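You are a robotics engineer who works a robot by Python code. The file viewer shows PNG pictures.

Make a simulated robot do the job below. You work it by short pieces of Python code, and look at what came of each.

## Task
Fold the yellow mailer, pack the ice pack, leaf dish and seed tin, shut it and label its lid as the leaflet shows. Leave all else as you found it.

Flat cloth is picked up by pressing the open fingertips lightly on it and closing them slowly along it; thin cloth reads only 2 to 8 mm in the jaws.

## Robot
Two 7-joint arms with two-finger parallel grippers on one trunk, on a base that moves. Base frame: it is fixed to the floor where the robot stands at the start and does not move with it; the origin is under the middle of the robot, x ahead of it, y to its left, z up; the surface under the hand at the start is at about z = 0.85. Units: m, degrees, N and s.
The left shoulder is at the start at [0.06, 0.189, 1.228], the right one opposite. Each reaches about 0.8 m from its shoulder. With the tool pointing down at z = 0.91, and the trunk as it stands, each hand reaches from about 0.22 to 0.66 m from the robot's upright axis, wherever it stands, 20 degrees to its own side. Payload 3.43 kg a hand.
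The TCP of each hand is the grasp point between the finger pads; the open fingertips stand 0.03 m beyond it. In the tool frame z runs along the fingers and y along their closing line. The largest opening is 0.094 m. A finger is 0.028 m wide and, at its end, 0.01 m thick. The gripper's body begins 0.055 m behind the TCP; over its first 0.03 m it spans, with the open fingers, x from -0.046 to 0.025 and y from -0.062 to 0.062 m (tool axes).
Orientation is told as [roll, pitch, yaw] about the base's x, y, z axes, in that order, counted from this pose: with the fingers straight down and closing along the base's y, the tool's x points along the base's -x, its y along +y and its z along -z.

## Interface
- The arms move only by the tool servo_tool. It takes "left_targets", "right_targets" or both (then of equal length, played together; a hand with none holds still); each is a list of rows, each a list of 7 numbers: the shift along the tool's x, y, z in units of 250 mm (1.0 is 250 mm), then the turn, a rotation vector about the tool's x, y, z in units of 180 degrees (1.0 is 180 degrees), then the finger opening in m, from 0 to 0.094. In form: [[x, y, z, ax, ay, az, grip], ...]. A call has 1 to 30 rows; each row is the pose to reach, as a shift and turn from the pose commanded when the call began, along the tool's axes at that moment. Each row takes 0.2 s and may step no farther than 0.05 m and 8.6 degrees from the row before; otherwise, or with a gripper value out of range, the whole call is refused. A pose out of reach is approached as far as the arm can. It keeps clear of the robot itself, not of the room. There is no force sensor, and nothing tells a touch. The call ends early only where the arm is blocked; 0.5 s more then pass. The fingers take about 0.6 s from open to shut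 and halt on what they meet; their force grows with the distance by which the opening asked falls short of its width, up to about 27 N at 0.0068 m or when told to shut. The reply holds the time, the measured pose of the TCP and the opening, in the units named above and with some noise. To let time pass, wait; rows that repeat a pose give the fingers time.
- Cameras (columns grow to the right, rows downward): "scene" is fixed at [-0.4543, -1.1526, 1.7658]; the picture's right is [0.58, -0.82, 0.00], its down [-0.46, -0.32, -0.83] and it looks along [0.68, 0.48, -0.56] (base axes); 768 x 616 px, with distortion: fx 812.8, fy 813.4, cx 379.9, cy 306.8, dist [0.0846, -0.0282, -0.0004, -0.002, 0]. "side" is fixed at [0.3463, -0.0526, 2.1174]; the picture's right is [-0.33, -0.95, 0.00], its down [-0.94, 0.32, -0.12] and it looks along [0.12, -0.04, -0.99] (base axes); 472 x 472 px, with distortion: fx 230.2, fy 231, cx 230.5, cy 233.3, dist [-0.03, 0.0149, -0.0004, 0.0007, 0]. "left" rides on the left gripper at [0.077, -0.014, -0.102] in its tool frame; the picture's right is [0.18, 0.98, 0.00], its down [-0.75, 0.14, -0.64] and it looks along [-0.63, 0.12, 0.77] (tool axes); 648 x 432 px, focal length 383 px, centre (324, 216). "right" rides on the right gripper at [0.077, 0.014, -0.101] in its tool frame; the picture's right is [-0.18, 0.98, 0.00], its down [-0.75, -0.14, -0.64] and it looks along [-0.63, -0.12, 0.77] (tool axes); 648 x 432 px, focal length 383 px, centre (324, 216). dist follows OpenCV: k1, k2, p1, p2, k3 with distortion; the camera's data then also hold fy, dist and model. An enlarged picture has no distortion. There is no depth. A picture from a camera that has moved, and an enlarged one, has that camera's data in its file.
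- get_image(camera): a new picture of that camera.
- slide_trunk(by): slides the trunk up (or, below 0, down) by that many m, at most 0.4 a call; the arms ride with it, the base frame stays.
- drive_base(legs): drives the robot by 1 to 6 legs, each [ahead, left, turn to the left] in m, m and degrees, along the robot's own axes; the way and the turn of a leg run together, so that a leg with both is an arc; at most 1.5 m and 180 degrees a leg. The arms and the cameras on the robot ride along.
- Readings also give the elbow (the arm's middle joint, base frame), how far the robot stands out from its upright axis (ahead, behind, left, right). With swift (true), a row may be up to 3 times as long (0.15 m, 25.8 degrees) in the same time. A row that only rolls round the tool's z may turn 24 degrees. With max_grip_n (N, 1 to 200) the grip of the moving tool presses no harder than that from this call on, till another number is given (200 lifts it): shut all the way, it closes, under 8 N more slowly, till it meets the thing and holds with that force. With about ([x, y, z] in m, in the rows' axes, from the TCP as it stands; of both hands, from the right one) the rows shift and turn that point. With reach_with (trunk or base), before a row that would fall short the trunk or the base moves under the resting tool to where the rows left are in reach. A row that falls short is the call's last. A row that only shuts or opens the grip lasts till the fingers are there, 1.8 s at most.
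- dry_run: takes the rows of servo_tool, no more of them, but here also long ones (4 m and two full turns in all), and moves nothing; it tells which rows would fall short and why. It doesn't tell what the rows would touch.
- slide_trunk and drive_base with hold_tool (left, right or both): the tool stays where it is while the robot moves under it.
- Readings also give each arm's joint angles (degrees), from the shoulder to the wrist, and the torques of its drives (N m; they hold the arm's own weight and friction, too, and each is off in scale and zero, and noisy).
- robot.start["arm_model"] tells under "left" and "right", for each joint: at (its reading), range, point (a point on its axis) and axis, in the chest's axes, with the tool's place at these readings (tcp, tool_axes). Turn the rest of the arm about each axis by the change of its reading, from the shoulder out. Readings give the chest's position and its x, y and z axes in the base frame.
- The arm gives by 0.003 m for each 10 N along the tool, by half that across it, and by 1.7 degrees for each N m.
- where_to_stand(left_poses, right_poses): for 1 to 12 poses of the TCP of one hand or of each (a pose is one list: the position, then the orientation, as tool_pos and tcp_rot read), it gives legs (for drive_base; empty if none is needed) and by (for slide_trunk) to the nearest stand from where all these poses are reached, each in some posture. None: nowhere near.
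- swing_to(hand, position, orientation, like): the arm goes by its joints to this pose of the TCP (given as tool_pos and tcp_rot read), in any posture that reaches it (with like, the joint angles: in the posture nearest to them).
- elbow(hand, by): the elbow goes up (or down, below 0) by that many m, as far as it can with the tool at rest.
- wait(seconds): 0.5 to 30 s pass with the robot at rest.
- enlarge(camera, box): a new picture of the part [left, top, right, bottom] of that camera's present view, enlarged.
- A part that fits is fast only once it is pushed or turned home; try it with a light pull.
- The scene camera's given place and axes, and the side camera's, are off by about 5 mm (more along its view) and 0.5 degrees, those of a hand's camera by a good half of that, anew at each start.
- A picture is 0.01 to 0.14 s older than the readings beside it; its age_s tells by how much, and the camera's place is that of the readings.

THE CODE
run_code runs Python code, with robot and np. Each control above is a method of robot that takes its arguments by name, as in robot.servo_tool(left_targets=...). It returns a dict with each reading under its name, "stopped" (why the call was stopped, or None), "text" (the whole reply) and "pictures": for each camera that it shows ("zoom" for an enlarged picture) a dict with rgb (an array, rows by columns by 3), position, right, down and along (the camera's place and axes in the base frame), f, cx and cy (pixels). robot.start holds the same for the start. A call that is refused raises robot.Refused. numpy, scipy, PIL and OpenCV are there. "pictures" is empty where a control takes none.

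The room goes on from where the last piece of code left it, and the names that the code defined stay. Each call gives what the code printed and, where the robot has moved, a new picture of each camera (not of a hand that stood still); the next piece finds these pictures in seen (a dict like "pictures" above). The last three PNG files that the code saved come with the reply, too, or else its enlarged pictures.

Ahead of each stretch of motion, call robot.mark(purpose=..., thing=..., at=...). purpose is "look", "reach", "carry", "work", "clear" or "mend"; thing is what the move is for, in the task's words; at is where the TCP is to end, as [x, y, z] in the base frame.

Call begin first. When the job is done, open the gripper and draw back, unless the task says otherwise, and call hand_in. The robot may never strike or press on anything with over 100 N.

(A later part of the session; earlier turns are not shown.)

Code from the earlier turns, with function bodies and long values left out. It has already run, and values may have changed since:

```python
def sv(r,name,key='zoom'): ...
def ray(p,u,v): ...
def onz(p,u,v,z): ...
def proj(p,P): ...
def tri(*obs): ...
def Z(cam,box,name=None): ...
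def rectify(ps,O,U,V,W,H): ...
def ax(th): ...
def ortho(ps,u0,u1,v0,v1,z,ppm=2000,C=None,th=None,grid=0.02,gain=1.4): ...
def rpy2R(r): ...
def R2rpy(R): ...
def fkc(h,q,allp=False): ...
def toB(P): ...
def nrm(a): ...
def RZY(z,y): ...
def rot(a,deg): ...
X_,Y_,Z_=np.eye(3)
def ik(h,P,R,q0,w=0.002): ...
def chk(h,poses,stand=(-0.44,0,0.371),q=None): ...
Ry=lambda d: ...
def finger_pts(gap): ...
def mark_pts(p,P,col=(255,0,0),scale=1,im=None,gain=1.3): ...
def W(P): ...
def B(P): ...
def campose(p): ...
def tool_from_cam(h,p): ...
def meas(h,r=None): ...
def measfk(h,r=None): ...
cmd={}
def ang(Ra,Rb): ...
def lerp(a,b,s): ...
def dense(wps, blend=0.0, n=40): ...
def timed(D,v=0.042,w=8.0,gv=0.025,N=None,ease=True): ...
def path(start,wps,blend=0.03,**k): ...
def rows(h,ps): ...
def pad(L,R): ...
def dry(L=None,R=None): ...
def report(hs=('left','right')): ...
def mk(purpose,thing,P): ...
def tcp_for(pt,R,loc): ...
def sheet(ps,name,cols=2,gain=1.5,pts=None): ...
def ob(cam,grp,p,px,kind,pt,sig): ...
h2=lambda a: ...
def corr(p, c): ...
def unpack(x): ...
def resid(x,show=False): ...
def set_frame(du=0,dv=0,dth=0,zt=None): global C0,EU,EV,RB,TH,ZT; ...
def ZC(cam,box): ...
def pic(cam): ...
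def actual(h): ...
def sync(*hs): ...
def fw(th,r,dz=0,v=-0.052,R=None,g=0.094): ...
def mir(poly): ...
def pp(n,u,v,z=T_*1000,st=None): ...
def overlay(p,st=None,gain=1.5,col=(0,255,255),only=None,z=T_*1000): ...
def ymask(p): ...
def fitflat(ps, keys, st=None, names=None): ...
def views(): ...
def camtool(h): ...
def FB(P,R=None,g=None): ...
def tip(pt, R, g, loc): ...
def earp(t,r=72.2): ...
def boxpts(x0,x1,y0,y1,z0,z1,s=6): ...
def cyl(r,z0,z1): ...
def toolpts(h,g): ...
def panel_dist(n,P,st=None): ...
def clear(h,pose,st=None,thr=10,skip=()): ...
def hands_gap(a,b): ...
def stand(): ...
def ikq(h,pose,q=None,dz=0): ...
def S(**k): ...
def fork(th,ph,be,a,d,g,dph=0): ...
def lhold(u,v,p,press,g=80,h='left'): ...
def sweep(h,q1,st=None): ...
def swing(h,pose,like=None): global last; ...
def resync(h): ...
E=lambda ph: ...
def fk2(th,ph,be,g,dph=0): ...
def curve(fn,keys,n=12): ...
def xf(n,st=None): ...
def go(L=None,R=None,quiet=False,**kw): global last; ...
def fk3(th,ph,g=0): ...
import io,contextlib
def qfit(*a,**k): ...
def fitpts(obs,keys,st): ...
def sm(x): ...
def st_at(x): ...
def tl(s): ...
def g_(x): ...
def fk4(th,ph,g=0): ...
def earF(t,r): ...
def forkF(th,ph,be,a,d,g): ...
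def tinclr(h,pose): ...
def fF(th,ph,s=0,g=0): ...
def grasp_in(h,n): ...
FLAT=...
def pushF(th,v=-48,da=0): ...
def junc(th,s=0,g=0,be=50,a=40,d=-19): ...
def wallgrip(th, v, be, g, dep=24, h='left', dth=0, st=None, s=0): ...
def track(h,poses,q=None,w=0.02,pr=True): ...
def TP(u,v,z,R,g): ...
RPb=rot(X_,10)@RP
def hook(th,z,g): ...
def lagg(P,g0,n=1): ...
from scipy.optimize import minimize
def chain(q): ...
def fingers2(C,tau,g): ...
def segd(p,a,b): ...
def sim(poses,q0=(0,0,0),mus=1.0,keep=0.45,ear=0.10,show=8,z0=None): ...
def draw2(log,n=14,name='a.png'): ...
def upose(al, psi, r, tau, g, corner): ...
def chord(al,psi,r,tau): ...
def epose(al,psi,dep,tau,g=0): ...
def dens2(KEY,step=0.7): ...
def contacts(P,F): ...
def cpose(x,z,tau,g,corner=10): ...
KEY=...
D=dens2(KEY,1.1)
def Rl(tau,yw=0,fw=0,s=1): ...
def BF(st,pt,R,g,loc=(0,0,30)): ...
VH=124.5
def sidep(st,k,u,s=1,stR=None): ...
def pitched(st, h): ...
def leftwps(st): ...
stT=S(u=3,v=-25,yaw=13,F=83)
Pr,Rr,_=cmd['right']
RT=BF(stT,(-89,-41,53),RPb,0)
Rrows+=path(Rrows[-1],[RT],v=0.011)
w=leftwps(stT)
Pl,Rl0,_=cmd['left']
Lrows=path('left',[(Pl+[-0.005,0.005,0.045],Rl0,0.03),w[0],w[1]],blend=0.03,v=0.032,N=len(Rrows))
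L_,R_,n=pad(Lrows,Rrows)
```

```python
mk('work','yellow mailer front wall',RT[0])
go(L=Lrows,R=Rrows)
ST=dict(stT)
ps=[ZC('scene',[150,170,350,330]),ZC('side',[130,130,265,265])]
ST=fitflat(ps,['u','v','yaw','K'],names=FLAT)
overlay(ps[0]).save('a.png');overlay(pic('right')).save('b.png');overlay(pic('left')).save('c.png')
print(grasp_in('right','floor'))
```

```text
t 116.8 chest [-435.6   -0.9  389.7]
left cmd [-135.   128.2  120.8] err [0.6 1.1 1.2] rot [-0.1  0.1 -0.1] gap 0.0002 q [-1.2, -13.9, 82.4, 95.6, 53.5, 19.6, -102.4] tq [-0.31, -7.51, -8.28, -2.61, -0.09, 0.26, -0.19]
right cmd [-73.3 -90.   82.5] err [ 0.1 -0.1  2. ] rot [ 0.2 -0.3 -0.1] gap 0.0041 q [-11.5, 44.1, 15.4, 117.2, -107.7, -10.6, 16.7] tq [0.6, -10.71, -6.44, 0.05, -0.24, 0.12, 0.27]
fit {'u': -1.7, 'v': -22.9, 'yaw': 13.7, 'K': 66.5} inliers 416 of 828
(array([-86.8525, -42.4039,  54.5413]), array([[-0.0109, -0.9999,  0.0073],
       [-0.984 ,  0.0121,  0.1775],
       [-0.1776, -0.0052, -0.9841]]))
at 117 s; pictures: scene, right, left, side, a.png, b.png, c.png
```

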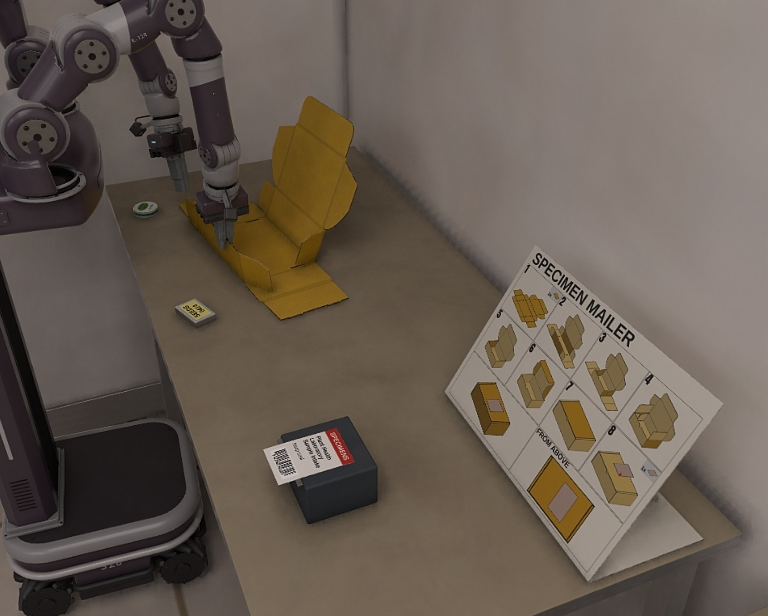

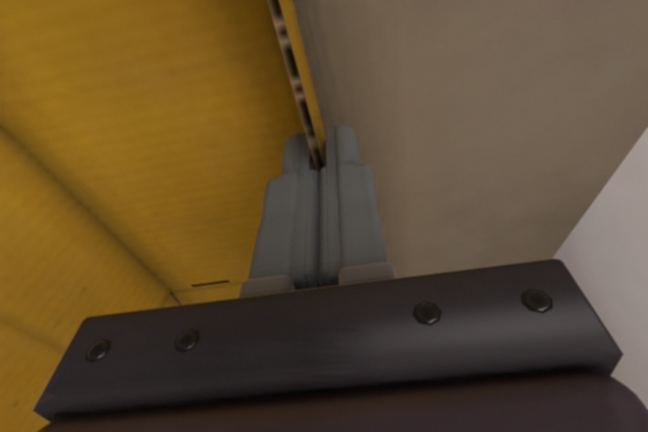

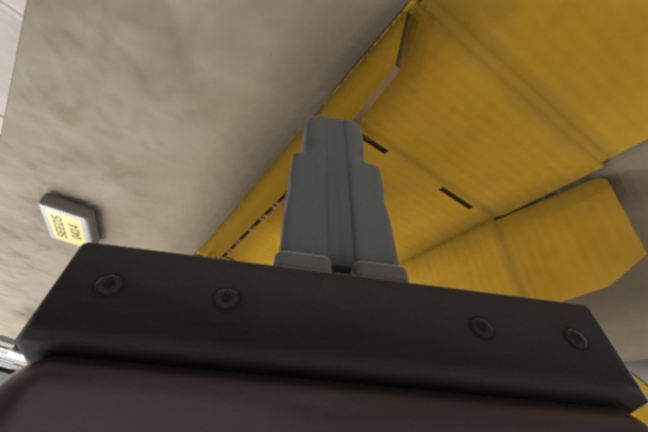

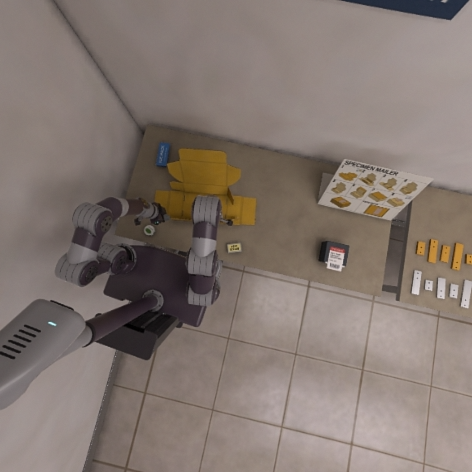

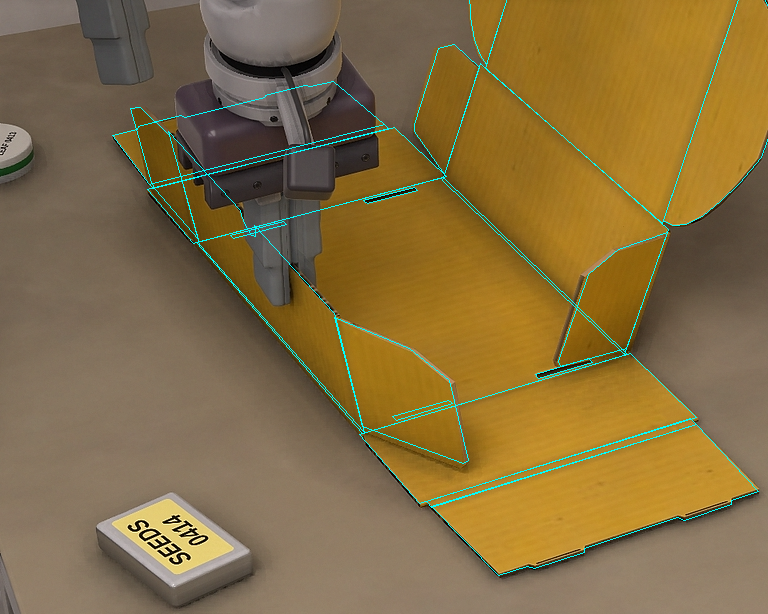

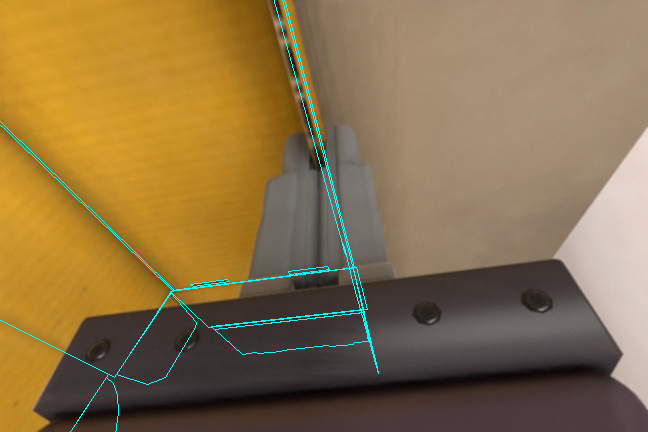

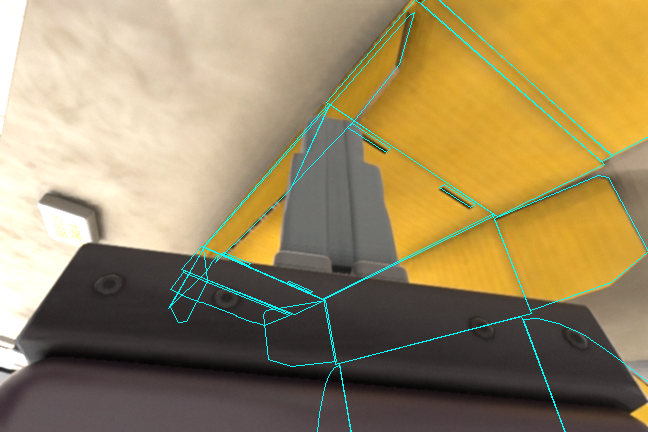

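```python
pr=ZC('right',[260,100,380,220]);psn=ZC('scene',[195,205,265,275])
sheet([pr,psn],'a.png',gain=1.8)
ST=fitflat(ps+[pic('left')],['u','v','yaw','K','F','eFL','eKL','eFR','z','pitch'],names=FLAT+['eFL','eKL','eFR'])
overlay(psn).save('b.png');overlay(pr).save('c.png')
```

```text
fit {'u': -2.1, 'v': -23.3, 'yaw': 13.7, 'K': 66.1, 'F': 78.5, 'eFL': -4.3, 'eKL': -8.7, 'eFR': 29.9, 'z': 0.7, 'pitch': -0.4} inliers 606 of 1701
at 117 s; pictures: a.png, b.png, c.png
```

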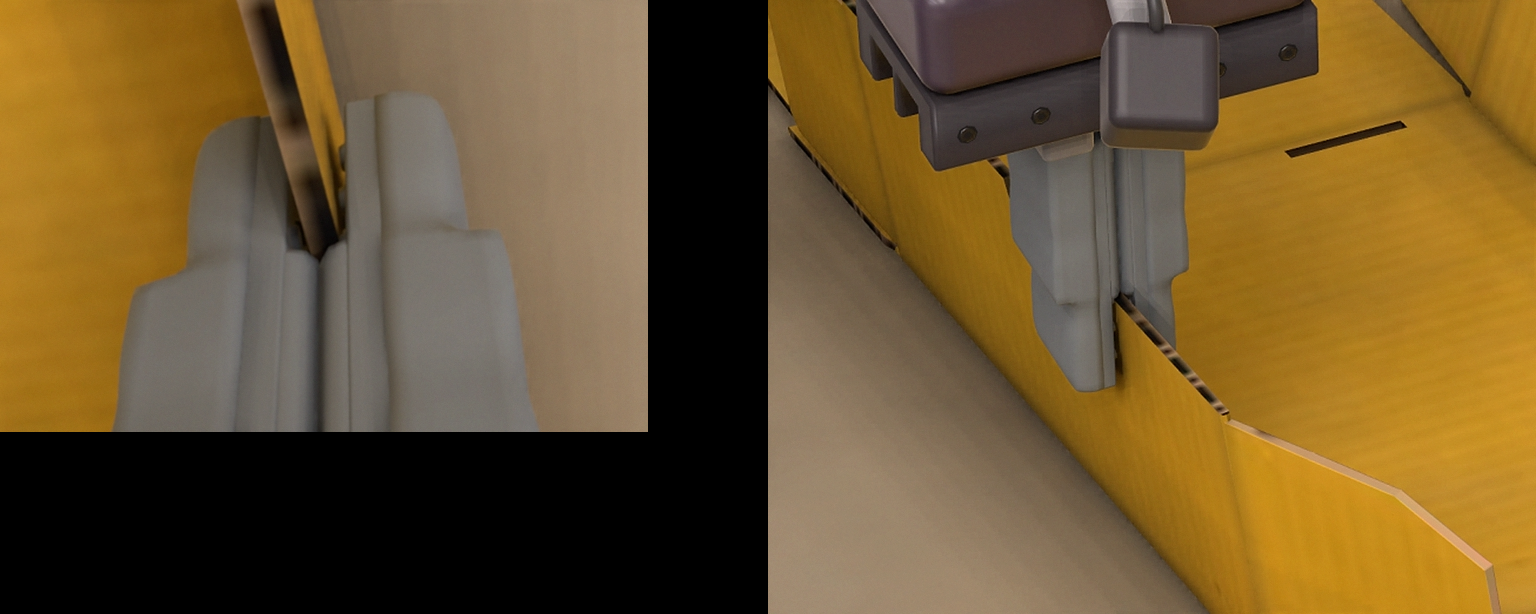

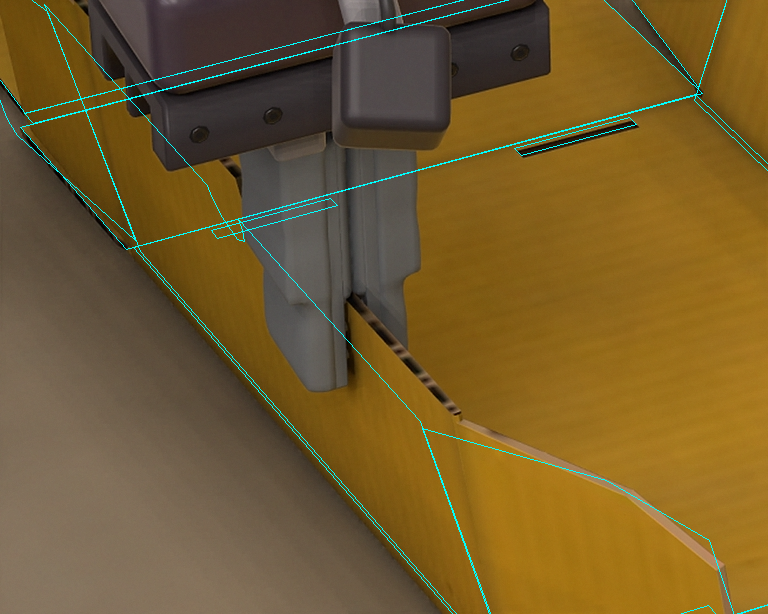

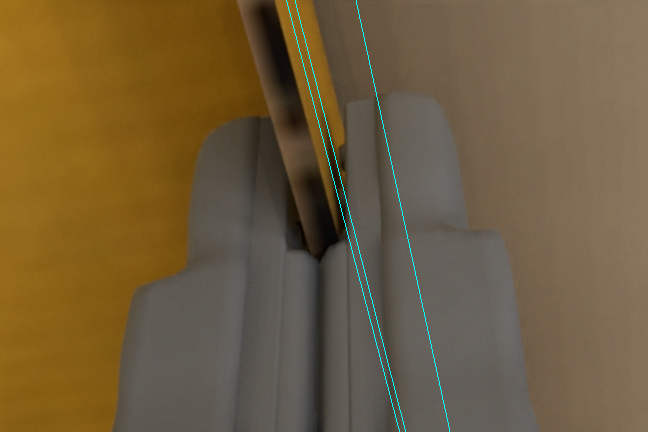

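```python
ST.update(u=-1.9,v=-23.1,yaw=13.7,K=66.3,F=84.0,eFL=-3.0,eKL=-9.0,eFR=24.0,z=0.0,pitch=0.0)
def earpush(h,poses,n,st,ph0):
    ph=ph0;out=[]
    D=[lerp(a,b,s) for a,b in zip(poses,poses[1:]) for s in np.linspace(0,1,9)[1:]]
    for i,(P,R,g) in enumerate(D):
        Q=P+np.vstack([toolpts(h,g)[k] for k in ('f+','f-','body')])@R.T
        ph=max(ph0,ph-6)
        while ph<185 and panel_dist(n,Q,dict(st,**{n:ph})).min()<1.6: ph+=1
        if i%8==7: out.append(ph)
    return out
def tips(P,st=None):
    Rf,t=xf('floor',st);return [tuple(np.round(Rf.T@(p[0]+p[1][:,2]*.03-t)*1000).astype(int).tolist())+(round(p[2]*1000),) for p in P]
WF=[BF(ST,*a,0) for a in [((-112,180,80),Rl(18,-62)),((-110,178,52),Rl(20,-60)),((-80,184,50),Rl(21,-55)),((-52,172,50),Rl(22,-50)),((-28,137,50),Rl(24,-42)),((-30,98,50),Rl(24,-35)),((-47,76,50),Rl(24,-32))]]
WK=[BF(ST,*a,0) for a in [((-15,96,56),Rl(26,-28)),((30,140,78),Rl(32,-18,3)),((100,205,86),Rl(38,-6,8)),((146,196,72),Rl(40,0,12)),((140,180,42),Rl(40,0,12)),((100,180,42),Rl(40,0,11)),((62,172,42),Rl(40,0,9)),((36,138,45),Rl(40,0,6)),((40,88,44),Rl(40,0,4))]]
PF=path('left',WF,blend=0.012,v=0.028)
PK=path(PF[-1],WK,blend=0.015,v=0.036)
print(len(PF),len(PK))
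e=earpush('left',[cmd['left']]+PF+PK[:5],'eFL',ST,-3);e2=earpush('left',[PF[-1]]+PK,'eKL',ST,-9)
for i,p in enumerate(PF+PK):
    print(tips([p])[0],e[i] if i<len(e) else '-',e2[i-len(PF)] if i>=len(PF) else '-',clear('left',p,S(eFL=65),thr=14,skip=('eFL','eKL')),round(hands_gap(p,cmd['right'])))
print(robot.dry_run(left_targets=rows('left',(PF+PK)[:30]))['text'])
```

```text
9 14
(-105, 176, 84, 0) -3 - [] 164
(-110, 179, 60, 0) -3 - [] 166
(-88, 182, 51, 0) 18 - [] 171
(-62, 176, 50, 0) 41 - [] 166
(-43, 158, 50, 0) 69 - [] 150
(-29, 135, 50, 0) 96 - [] 129
(-30, 108, 50, 0) 118 - [] 104
(-40, 84, 50, 0) 148 - [] 80
(-47, 76, 50, 0) 159 - [] 72
(-30, 86, 53, 0) 138 -9 [] 88
(-5, 106, 61, 0) 109 -9 [] 116
(18, 128, 72, 0) 74 -9 [] 151
(42, 151, 79, 0) 26 -9 [] 182
(66, 174, 82, 0) -3 -9 [] 212
(91, 197, 85, 0) - -9 [] 243
(123, 200, 79, 0) - -9 [] 259
(143, 189, 59, 0) - -9 [] 259
(121, 180, 42, 0) - 6 [] 242
(87, 177, 42, 0) - 35 [] 226
(56, 164, 43, 0) - 61 [] 205
(38, 135, 45, 0) - 88 [] 173
(39, 101, 44, 0) - 125 [] 142
(40, 88, 44, 0) - 136 [] 130
every row is in reach
at 117 s; pictures: scene, side
```

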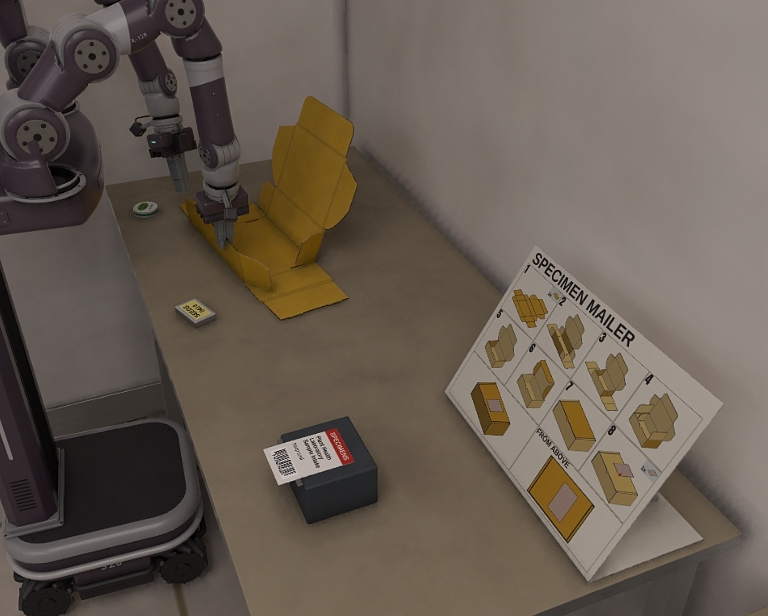

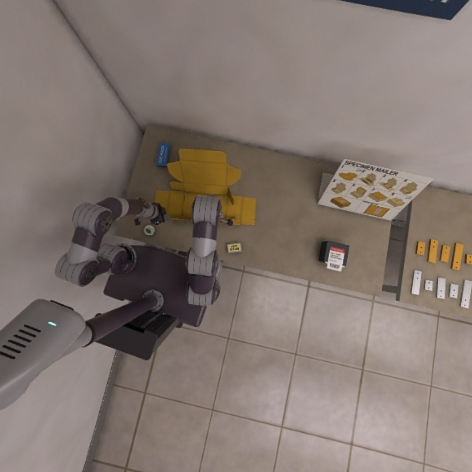

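```python
mk('work','yellow mailer front-left ear',PF[-1][0])
go(L=PF);report(['right'])
ps=[ZC('scene',[150,170,350,330]),ZC('side',[130,130,265,265])]
ST['eFL']=157
s=fitflat(ps,['u','v','yaw','K'],names=FLAT)
overlay(ps[0],s).save('a.png');overlay(pic('left'),s).save('c.png')
```

```text
t 119.1 chest [-434.2   -1.5  388.3]
left cmd [-68.5  51.5  77.4] err [ 0.5 -0.8  0.4] rot [ 0.1  0.2 -0.3] gap 0.0002 q [-11.4, 13.8, 71.6, 81.3, 82.5, 21.6, -87.3] tq [-0.49, -11.33, -7.62, -2.42, -0.01, 0.73, -0.31]
right cmd [-73.3 -90.   82.5] err [ 0.5 -1.5  2.2] rot [ 0.1 -0.2 -0.3] gap 0.004 q [-11.4, 44.0, 15.1, 117.5, -107.8, -10.6, 17.1] tq [-0.25, -10.63, -6.2, 0.0, -0.37, -0.37, 0.02]
fit {'u': -0.4, 'v': -26.1, 'yaw': 12.2, 'K': 66.7} inliers 421 of 828
at 119 s; pictures: scene, left, side, a.png, c.png
```

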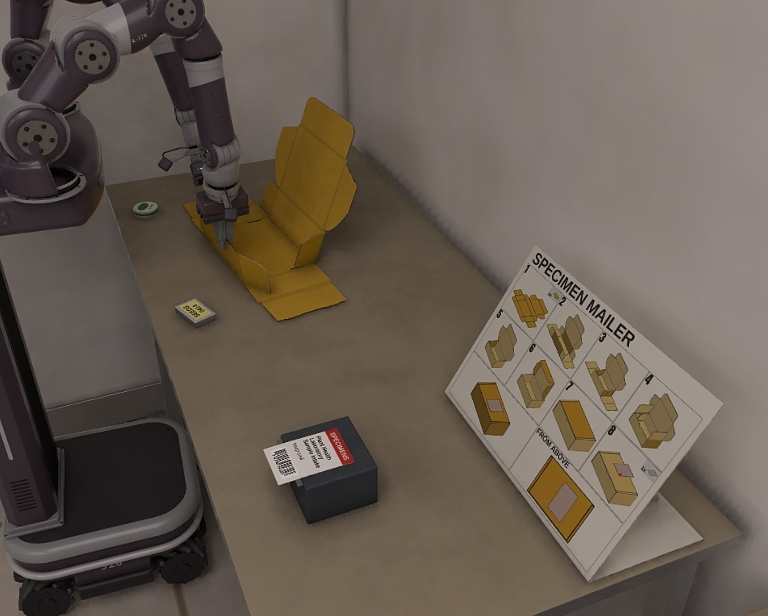

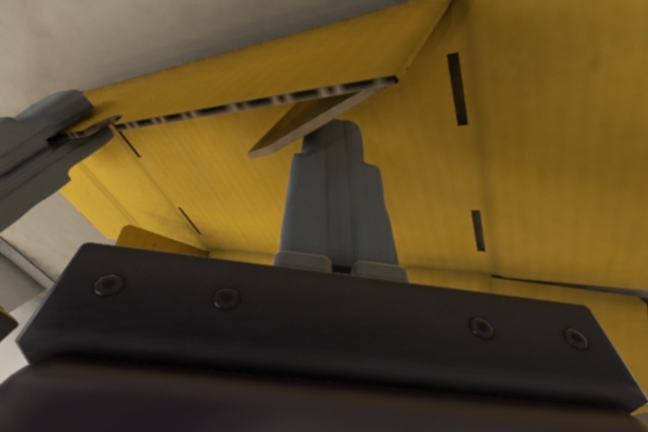

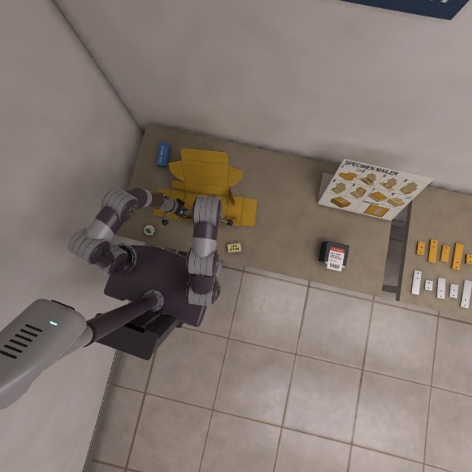

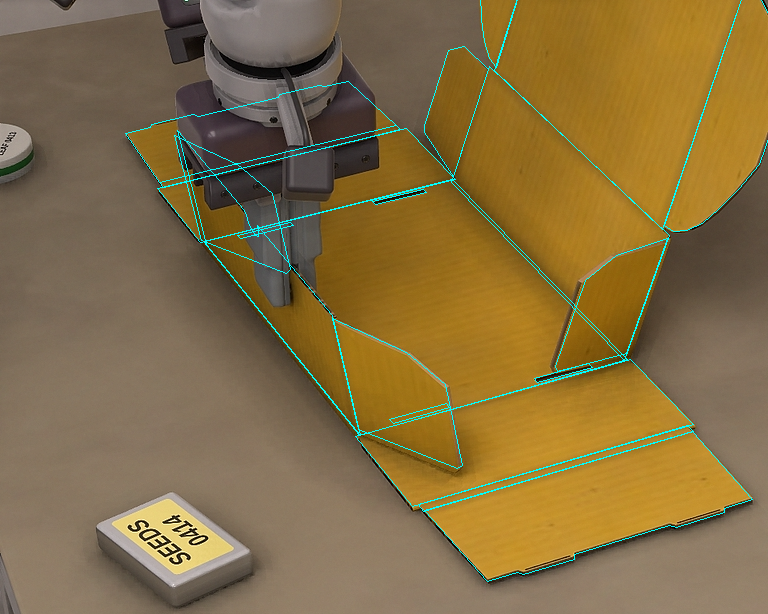

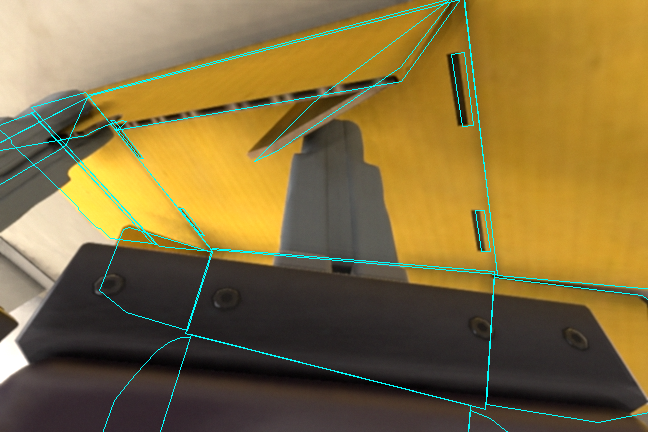

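```python
ST.update(u=-0.6,v=-25.5,yaw=12.4,K=66.6,eFL=70)
WK=[BF(ST,*a,0) for a in [((-15,96,56),Rl(26,-28)),((30,140,78),Rl(32,-18,3)),((100,205,88),Rl(38,-6,8)),((149,197,74),Rl(40,0,12)),((142,180,42),Rl(40,0,12)),((100,180,42),Rl(40,0,11)),((62,172,42),Rl(40,0,9)),((36,138,44),Rl(40,0,6)),((40,88,42),Rl(40,0,4))]]
PK=path('left',WK,blend=0.015,v=0.036)
print([clear('left',p,S(eFL=65),thr=9,skip=('eFL',)) for p in PK])
mk('work','yellow mailer back-left ear',PK[-1][0])
go(L=PK);report(['right'])
ps=[ZC('scene',[150,170,350,330]),ZC('side',[130,130,265,265])]
ST['eKL']=135
ST=fitflat(ps,['u','v','yaw','K'],names=FLAT)
overlay(ps[0]).save('a.png');overlay(ps[1]).save('b.png');overlay(pic('left')).save('c.png')
```

```text
[[], [], [], [], [], [], [], [], ['f+/eKL 0', 'f-/eKL 0'], ['f+/eKL 1', 'f-/eKL 4'], [], [], [], []]
t 122.2 chest [-434.7    0.3  389.9]
left cmd [13.9 87.5 64.9] err [1.5 1.2 1.8] rot [ 0.1 -0.1 -0.2] gap 0.0002 q [4.0, 35.7, 57.5, 71.5, 84.2, 39.0, -72.3] tq [-0.14, -13.19, -7.91, -3.73, 0.07, 0.84, -0.22]
right cmd [-73.3 -90.   82.5] err [-0.4 -1.5  0.9] rot [ 0.1 -0.1 -0.2] gap 0.0036 q [-11.4, 44.3, 15.2, 117.2, -107.7, -10.6, 16.9] tq [0.96, -9.63, -5.73, -0.67, -0.3, -0.01, 0.05]
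fit {'u': -2.7, 'v': -25.4, 'yaw': 12.6, 'K': 78.1} inliers 456 of 828
at 122 s; pictures: scene, left, side, a.png, b.png, c.png
```

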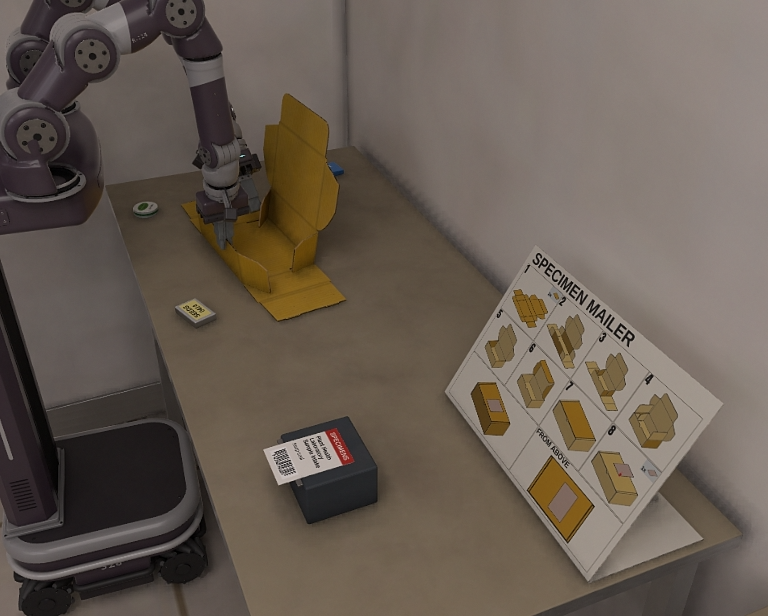

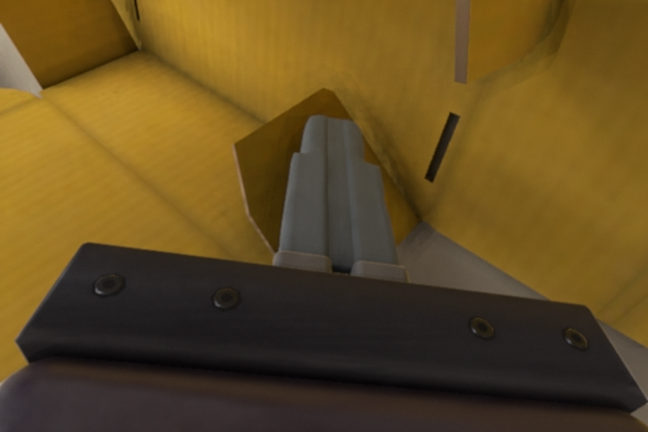

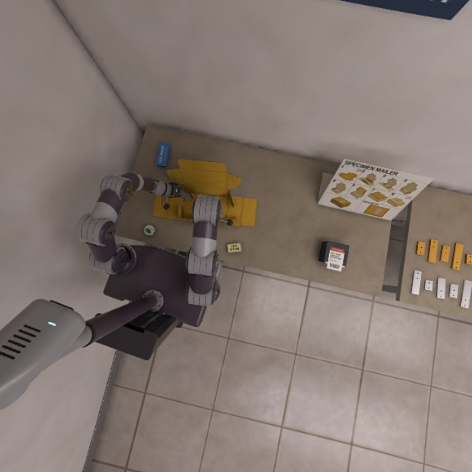

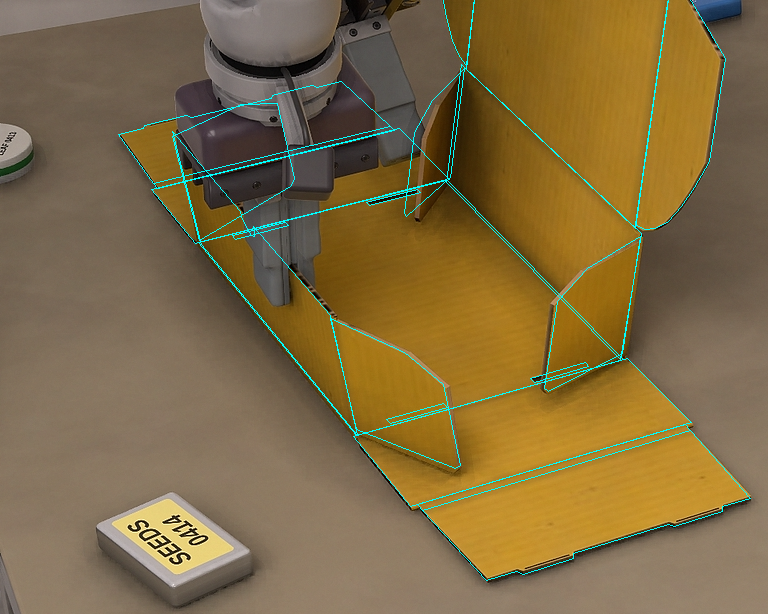

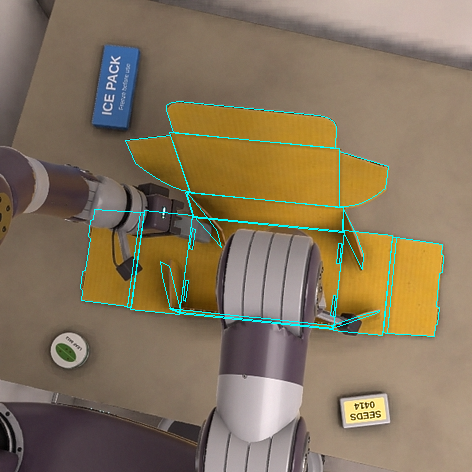

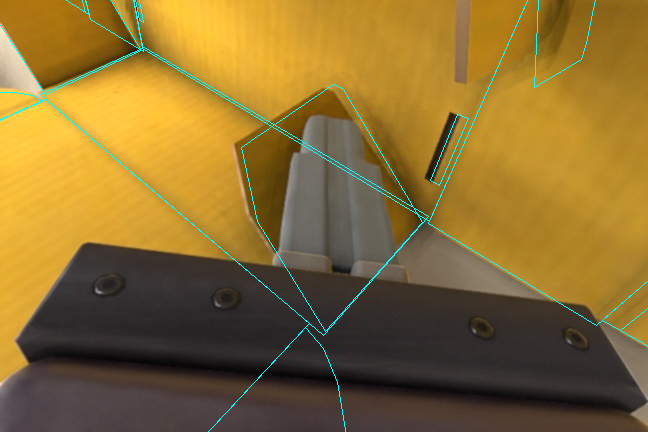

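```python
ST.update(K=67,eKL=66,eFL=78,F=84)
HL=48;SP=pitched(ST,HL);UW=-25
pre=sidep(SP,(np.array([186.,-17.]),44,0),UW)
PL=path('left',[BF(ST,(28,122,98),Rl(40,0,2),0),BF(ST,(0,215,112),Rl(42),0),BF(ST,(-22,312,62),Rl(44),0),pre],blend=0.03,v=0.04)
Pr0=cmd['right'];up=(Pr0[0]+[0,0,HL/1000],Pr0[1],0.0)
n=len(PL);PR=[Pr0]*(n-6)+path('right',[up],N=6)
for i,p in enumerate(PL):
    h=(PR[i][0][2]-Pr0[0][2])*1000;print(tips([p])[0],round(h),clear('left',p,pitched(ST,h),thr=14))
t=robot.dry_run(left_targets=rows('left',PL),right_targets=rows('right',PR))['text'];print(t)
ST0=dict(ST)
if t=='every row is in reach':
    mk('reach','yellow mailer left side wall',pre[0])
    go(L=PL,R=PR)
    ps=[ZC('scene',[150,150,350,330]),ZC('side',[130,130,265,265]),pic('left')]
    ST=fitflat(ps,['u','v','yaw','K','z','pitch','roll','oL','oR'],st=SP,names=FLAT)
    overlay(ps[0]).save('a.png');overlay(ps[1]).save('b.png');overlay(ps[2]).save('c.png')
```

```text
(37, 99, 62, 0) 0 ['f+/eKL 8']
(28, 123, 91, 0) 0 []
(17, 158, 103, 0) 0 []
(6, 195, 109, 0) 6 []
(-4, 232, 103, 0) 15 []
(-12, 266, 85, 0) 25 []
(-20, 299, 66, 0) 35 []
(-29, 311, 32, 0) 44 []
(-32, 310, 16, 0) 48 ['f+/table 9']
every row is in reach
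t 125.2 chest [-435.5    0.3  390.9]
left cmd [-106.7  290.8   38. ] err [1.5 2.1 1.1] rot [-0.   0.1 -0.3] gap 0.0002 q [45.0, 43.6, 54.6, 72.2, 49.8, 49.7, -79.3] tq [-0.4, -13.8, -6.56, -1.57, -0.03, 0.84, -0.22]
right cmd [-73.3 -90.  130.5] err [-0.4 -0.1 -0.3] rot [ 0.1  0.  -0.3] gap 0.0031 q [-11.3, 43.2, 1.1, 128.1, -126.9, -12.8, 36.3] tq [0.9, -11.93, -6.22, -0.78, -0.3, -0.1, 0.14]
fit {'u': -8.1, 'v': -25.4, 'yaw': 13.0, 'K': 60.9, 'z': 22.8, 'pitch': 15.2, 'roll': 0.4, 'oL': -0.5, 'oR': 0.8} inliers 540 of 1242
at 125 s; pictures: scene, right, left, side, a.png, b.png, c.png
```

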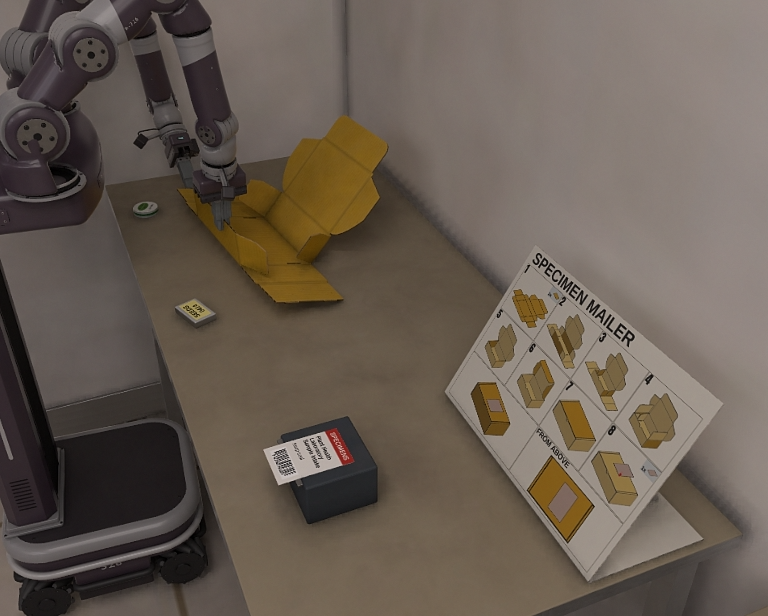

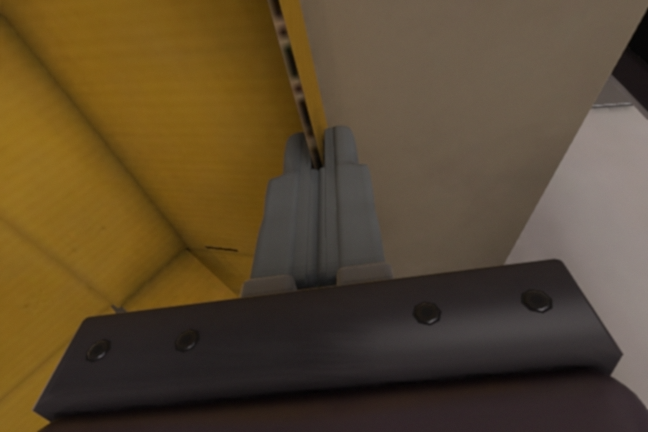

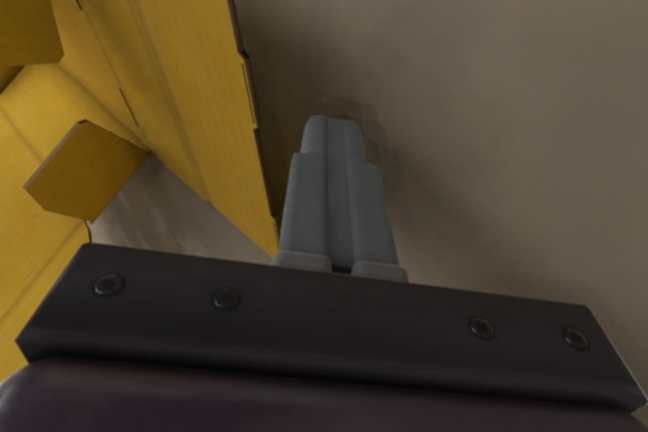

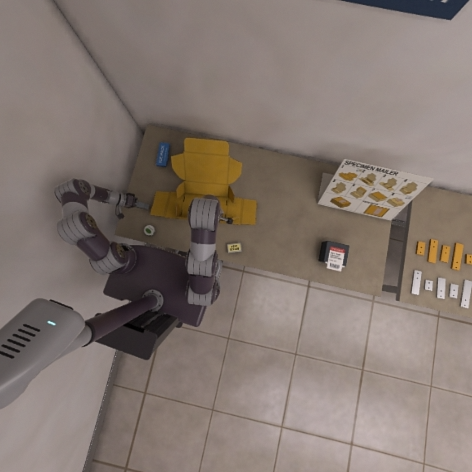

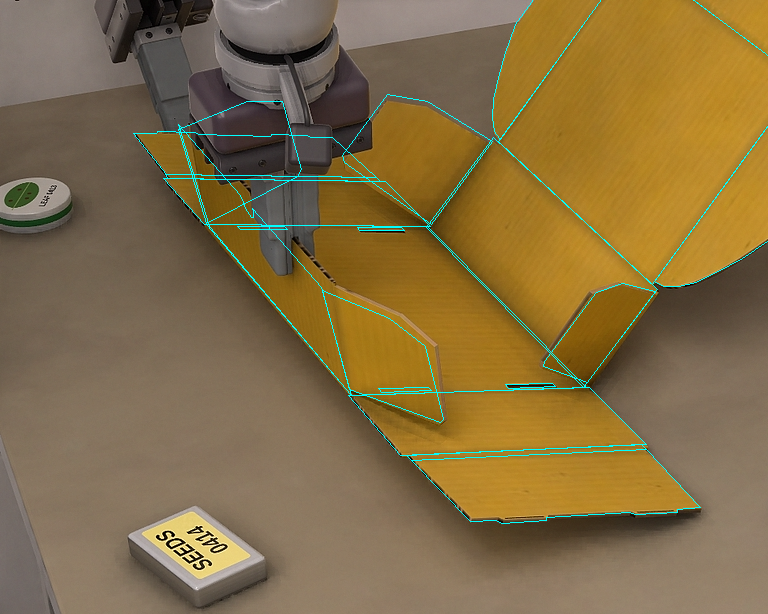

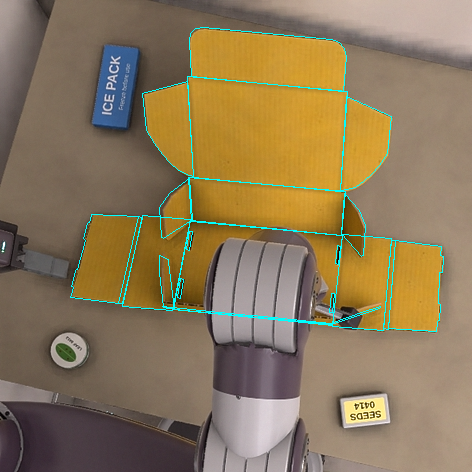

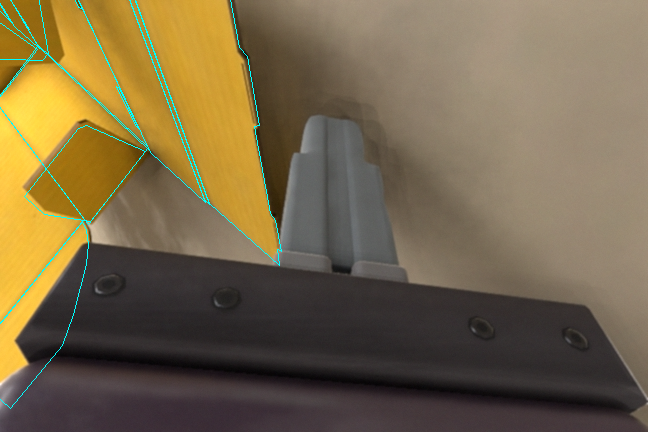

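```python
SPm=dict(ST);SF=dict(ST0,yaw=12.9,v=-25.4,u=-3.0)
def mixst(a,b,s): return {k:a[k]+(b[k]-a[k])*s for k in a}
keys=[(KEY[0],0),(KEY[1],0.3),(KEY[2],0.65),(KEY[3],0.9),(KEY[4],1),(KEY[5],1),(KEY[6],1),(KEY[7],1),(cpose(24,76,43,14),1)]
def joint(hL,hR,keys,v=0.022,blend=0.0):
    # keys: list of (left pose, right pose); rows timed by the faster of the two
    DL=dense([cmd['left']]+[k[0] for k in keys],0,12);DR=dense([cmd['right']]+[k[1] for k in keys],0,12)
    c=np.r_[0,np.cumsum([max(np.linalg.norm(b[0]-a[0])/v,np.linalg.norm(d[0]-c_[0])/v,ang(a[1],b[1])/7.5,ang(c_[1],d[1])/7.5,abs(a[2]-b[2])/0.02,abs(c_[2]-d[2])/0.02,1e-7) for a,b,c_,d in zip(DL,DL[1:],DR,DR[1:])])]
    n=int(np.ceil(c[-1]+1));wt=np.ones(n);wt[0]=.6;wt[-1]=.4;s=np.cumsum(wt)/wt.sum()*c[-1];L=[];R=[]
    for x in s:
        i=min(max(np.searchsorted(c,x),1),len(DL)-1);f=min(1,(x-c[i-1])/(c[i]-c[i-1]));L.append(lerp(DL[i-1],DL[i],f));R.append(lerp(DR[i-1],DR[i],f))
    return L,R
K2=[(sidep(mixst(SPm,SF,s),k,UW),lerp(up,Pr0,s)) for k,s in keys]
PL,PR=joint('left','right',K2,v=0.018)
print(tips(PL,SF));print([round((p[0][2]-Pr0[0][2])*1000) for p in PR])
t=robot.dry_run(left_targets=rows('left',PL),right_targets=rows('right',PR))['text'];print(t)
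if t=='every row is in reach':
    mk('work','yellow mailer left side wall',PL[-1][0])
    go(L=PL,R=PR)
    ST=dict(SF,oL=82,sL=12,iL=8,eKL=84,eFL=88,K=66)
    ps=[ZC('scene',[150,150,350,330]),ZC('side',[130,130,265,265]),pic('left')]
    ST=fitflat(ps[:2],['u','v','yaw','K'],names=['oR','iR','sR','K','lid','tuck','dL','dR'])
    overlay(ps[0]).save('a.png');overlay(ps[1]).save('b.png');overlay(ps[2]).save('c.png')
```

```text
[(-32, 301, 17, 0), (-32, 286, 21, 0), (-27, 283, 36, 0), (-23, 279, 52, 0), (-22, 270, 66, 0), (-23, 258, 76, 0), (-24, 243, 76, 0), (-25, 227, 70, 0), (-25, 213, 61, 0), (-25, 197, 55, 0), (-25, 181, 56, 4), (-25, 167, 62, 11), (-25, 161, 66, 14)]
[48, 47, 40, 31, 20, 9, 2, 0, 0, 0, 0, 0, 0]
every row is in reach
t 128.1 chest [-435.2   -0.1  390.3]
left cmd [-67.9 145.8  87.6] err [ 0.2  0.  -0.8] rot [-0.   0.2 -0.3] gap 0.0134 q [18.2, 25.0, 64.1, 84.0, 76.9, 44.3, -79.8] tq [0.15, -11.49, -8.26, -2.59, 0.06, 1.31, -0.16]
right cmd [-73.3 -90.   82.5] err [-0.5 -2.   1.6] rot [-0.1 -0.4 -0.4] gap 0.0036 q [-11.1, 44.6, 14.7, 117.7, -106.9, -10.3, 15.9] tq [-0.07, -8.71, -5.25, -0.39, -0.3, -0.21, -0.03]
fit {'u': -2.6, 'v': -28.7, 'yaw': 12.6, 'K': 60.3} inliers 360 of 598
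at 128 s; pictures: scene, right, left, side, a.png, b.png, c.png
```

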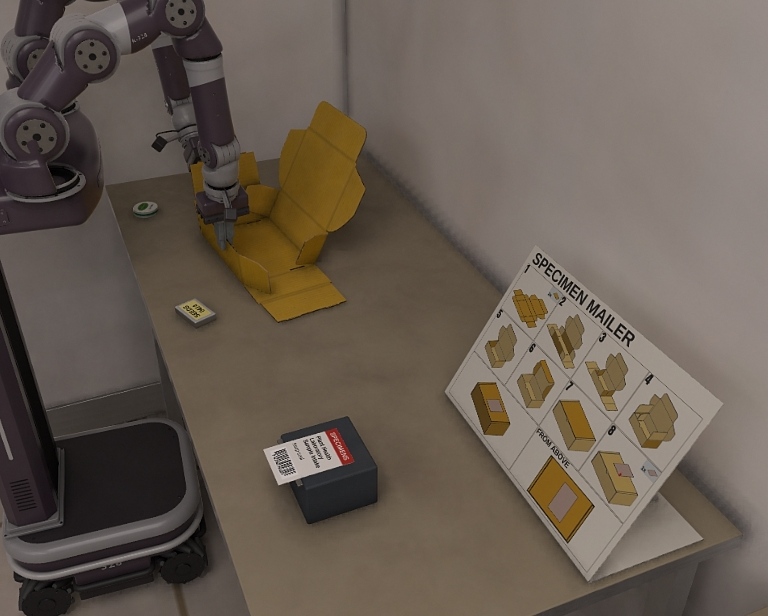

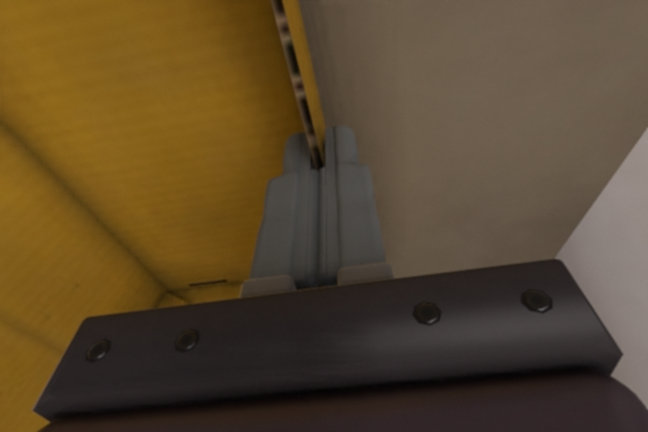

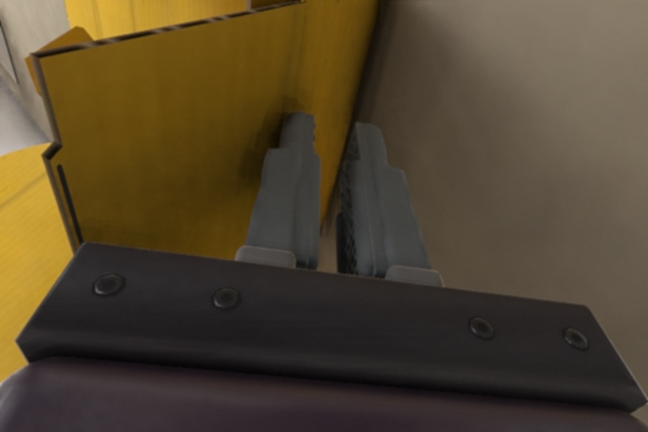

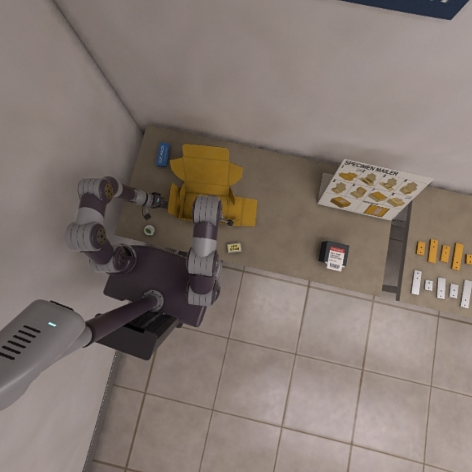

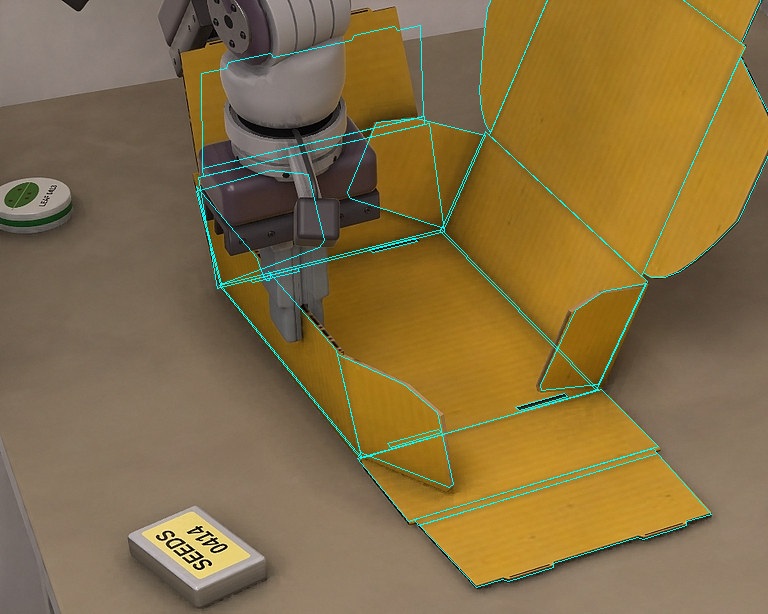

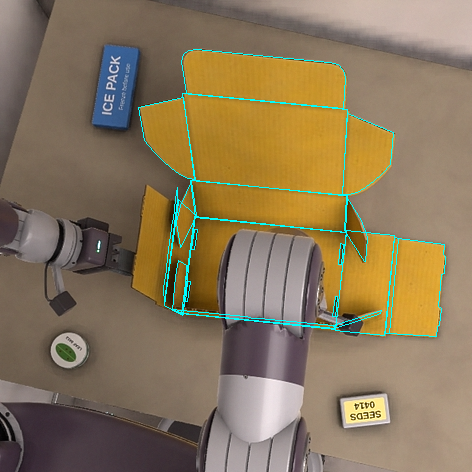

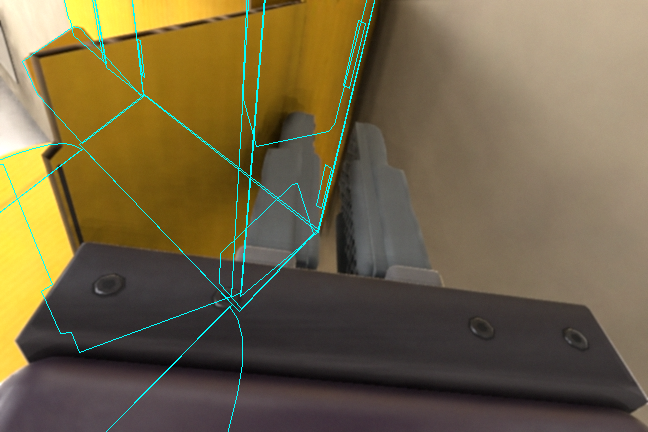

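```python
def earsim(K0,mu,ph_rest=66,kK=400.,ke=120.,psis=np.arange(5,125,1.0)):
    pts=[(77,59.5),(52,71.5),(0,75.5)]
    def pos(x):
        K,ph=x;return np.array([[-(s*np.sin(ph)*np.sin(K)-h*np.cos(K)),-3.25+s*np.cos(ph),h*np.sin(K)+s*np.sin(ph)*np.cos(K)] for s,h in pts])
    x=np.radians([K0,90.]);out=[];kc=8.
    def geo(psi):
        q=np.radians([90,psi/2,psi/2]);P=chain(q);ga=q.sum();dv=np.array([0,np.cos(ga),np.sin(ga)]);n=np.array([0,-dv[2],dv[1]]);return np.array([0,*P[2]]),dv,n
    def loc(x,psi):
        o,dv,n=geo(psi);Q=pos(x)-o;return np.stack([Q[:,0],Q@dv,Q@n],1)
    pp_=psis[0]
    for psi in psis:
        l0=loc(x,pp_);N=kc*np.maximum(0,2.0-l0[:,2])*(l0[:,0]<0)*(l0[:,1]>-3)
        for rep in range(5):
            def En(y):
                y=y/100;l=loc(y,psi);pen=np.maximum(0,2.0-l[:,2])*(l0[:,0]<0)*(l0[:,1]>-3)
                r=max(np.radians(ph_rest),0.47*y[1])
                return kK/2*(y[0]-np.radians(K0))**2+ke/2*(y[1]-r)**2+kc/2*(pen**2).sum()+1e5*min(0,y[1]-np.pi/2)**2+(mu*N*np.sqrt(((l-l0)[:,:2]**2).sum(1)+0.01**2)).sum()
            x=minimize(En,x*100,method='Nelder-Mead',options=dict(xatol=1e-3,fatol=1e-5,initial_simplex=x*100+np.array([[0,0],[.3,0],[0,.3]]))).x/100
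            l=loc(x,psi);N=0.5*N+0.5*kc*np.maximum(0,2.0-l[:,2])*(l0[:,0]<0)*(l0[:,1]>-3)
        pp_=psi
        if psi%15==0: out.append((int(psi),round(np.degrees(x[0])),round(np.degrees(x[1])),round(N.sum(),1)))
    return out
for K0 in (61,68,73):
    for mu in (0.1,0.3,0.5):
        print(K0,mu,[(a,b,c,float(d)) for a,b,c,d in earsim(K0,mu)])
```

```text
61 0.1 [(15, 61, 91, 0.7), (30, 62, 92, 1.3), (45, 62, 95, 1.7), (60, 64, 99, 2.6), (75, 68, 104, 4.4), (90, 77, 90, 4.1), (105, 77, 90, 4.0), (120, 77, 90, 3.6)]
61 0.3 [(15, 61, 91, 0.7), (30, 61, 92, 1.4), (45, 62, 95, 2.1), (60, 63, 99, 3.8), (75, 65, 105, 9.8), (90, 69, 111, 29.1), (105, 77, 90, 2.6), (120, 77, 90, 3.0)]
61 0.5 [(15, 61, 91, 0.8), (30, 61, 92, 1.6), (45, 62, 95, 2.8), (60, 62, 98, 6.9), (75, 63, 102, 31.4), (90, 64, 103, 88.0), (105, 64, 105, 148.6), (120, 65, 107, 216.5)]
68 0.1 [(15, 68, 90, 0.0), (30, 69, 91, 1.2), (45, 70, 92, 1.5), (60, 73, 93, 2.0), (75, 76, 90, 2.4), (90, 77, 90, 2.3), (105, 77, 90, 2.3), (120, 77, 90, 2.1)]
68 0.3 [(15, 68, 90, 0.0), (30, 68, 91, 1.3), (45, 69, 93, 1.9), (60, 70, 95, 3.1), (75, 72, 98, 6.2), (90, 76, 98, 6.3), (105, 77, 90, 2.9), (120, 77, 90, 2.6)]
68 0.5 [(15, 68, 90, 0.0), (30, 68, 91, 1.5), (45, 69, 93, 2.5), (60, 69, 95, 5.7), (75, 69, 96, 17.6), (90, 70, 97, 41.4), (105, 70, 98, 72.7), (120, 75, 90, 11.3)]
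73 0.1 [(15, 73, 90, 0.0), (30, 73, 90, 0.1), (45, 75, 90, 0.9), (60, 76, 90, 1.0), (75, 77, 90, 1.0), (90, 77, 90, 1.1), (105, 78, 90, 1.1), (120, 78, 90, 1.0)]
73 0.3 [(15, 73, 90, 0.0), (30, 73, 90, 0.3), (45, 73, 91, 1.6), (60, 74, 91, 2.3), (75, 76, 91, 2.1), (90, 77, 90, 2.4), (105, 77, 90, 2.2), (120, 78, 90, 1.6)]
73 0.5 [(15, 73, 90, 0.0), (30, 73, 90, 0.3), (45, 73, 91, 2.2), (60, 74, 92, 4.3), (75, 74, 92, 9.6), (90, 74, 93, 15.7), (105, 74, 93, 22.1), (120, 76, 90, 6.7)]
at 128 s; pictures: none, as the robot has not moved
```

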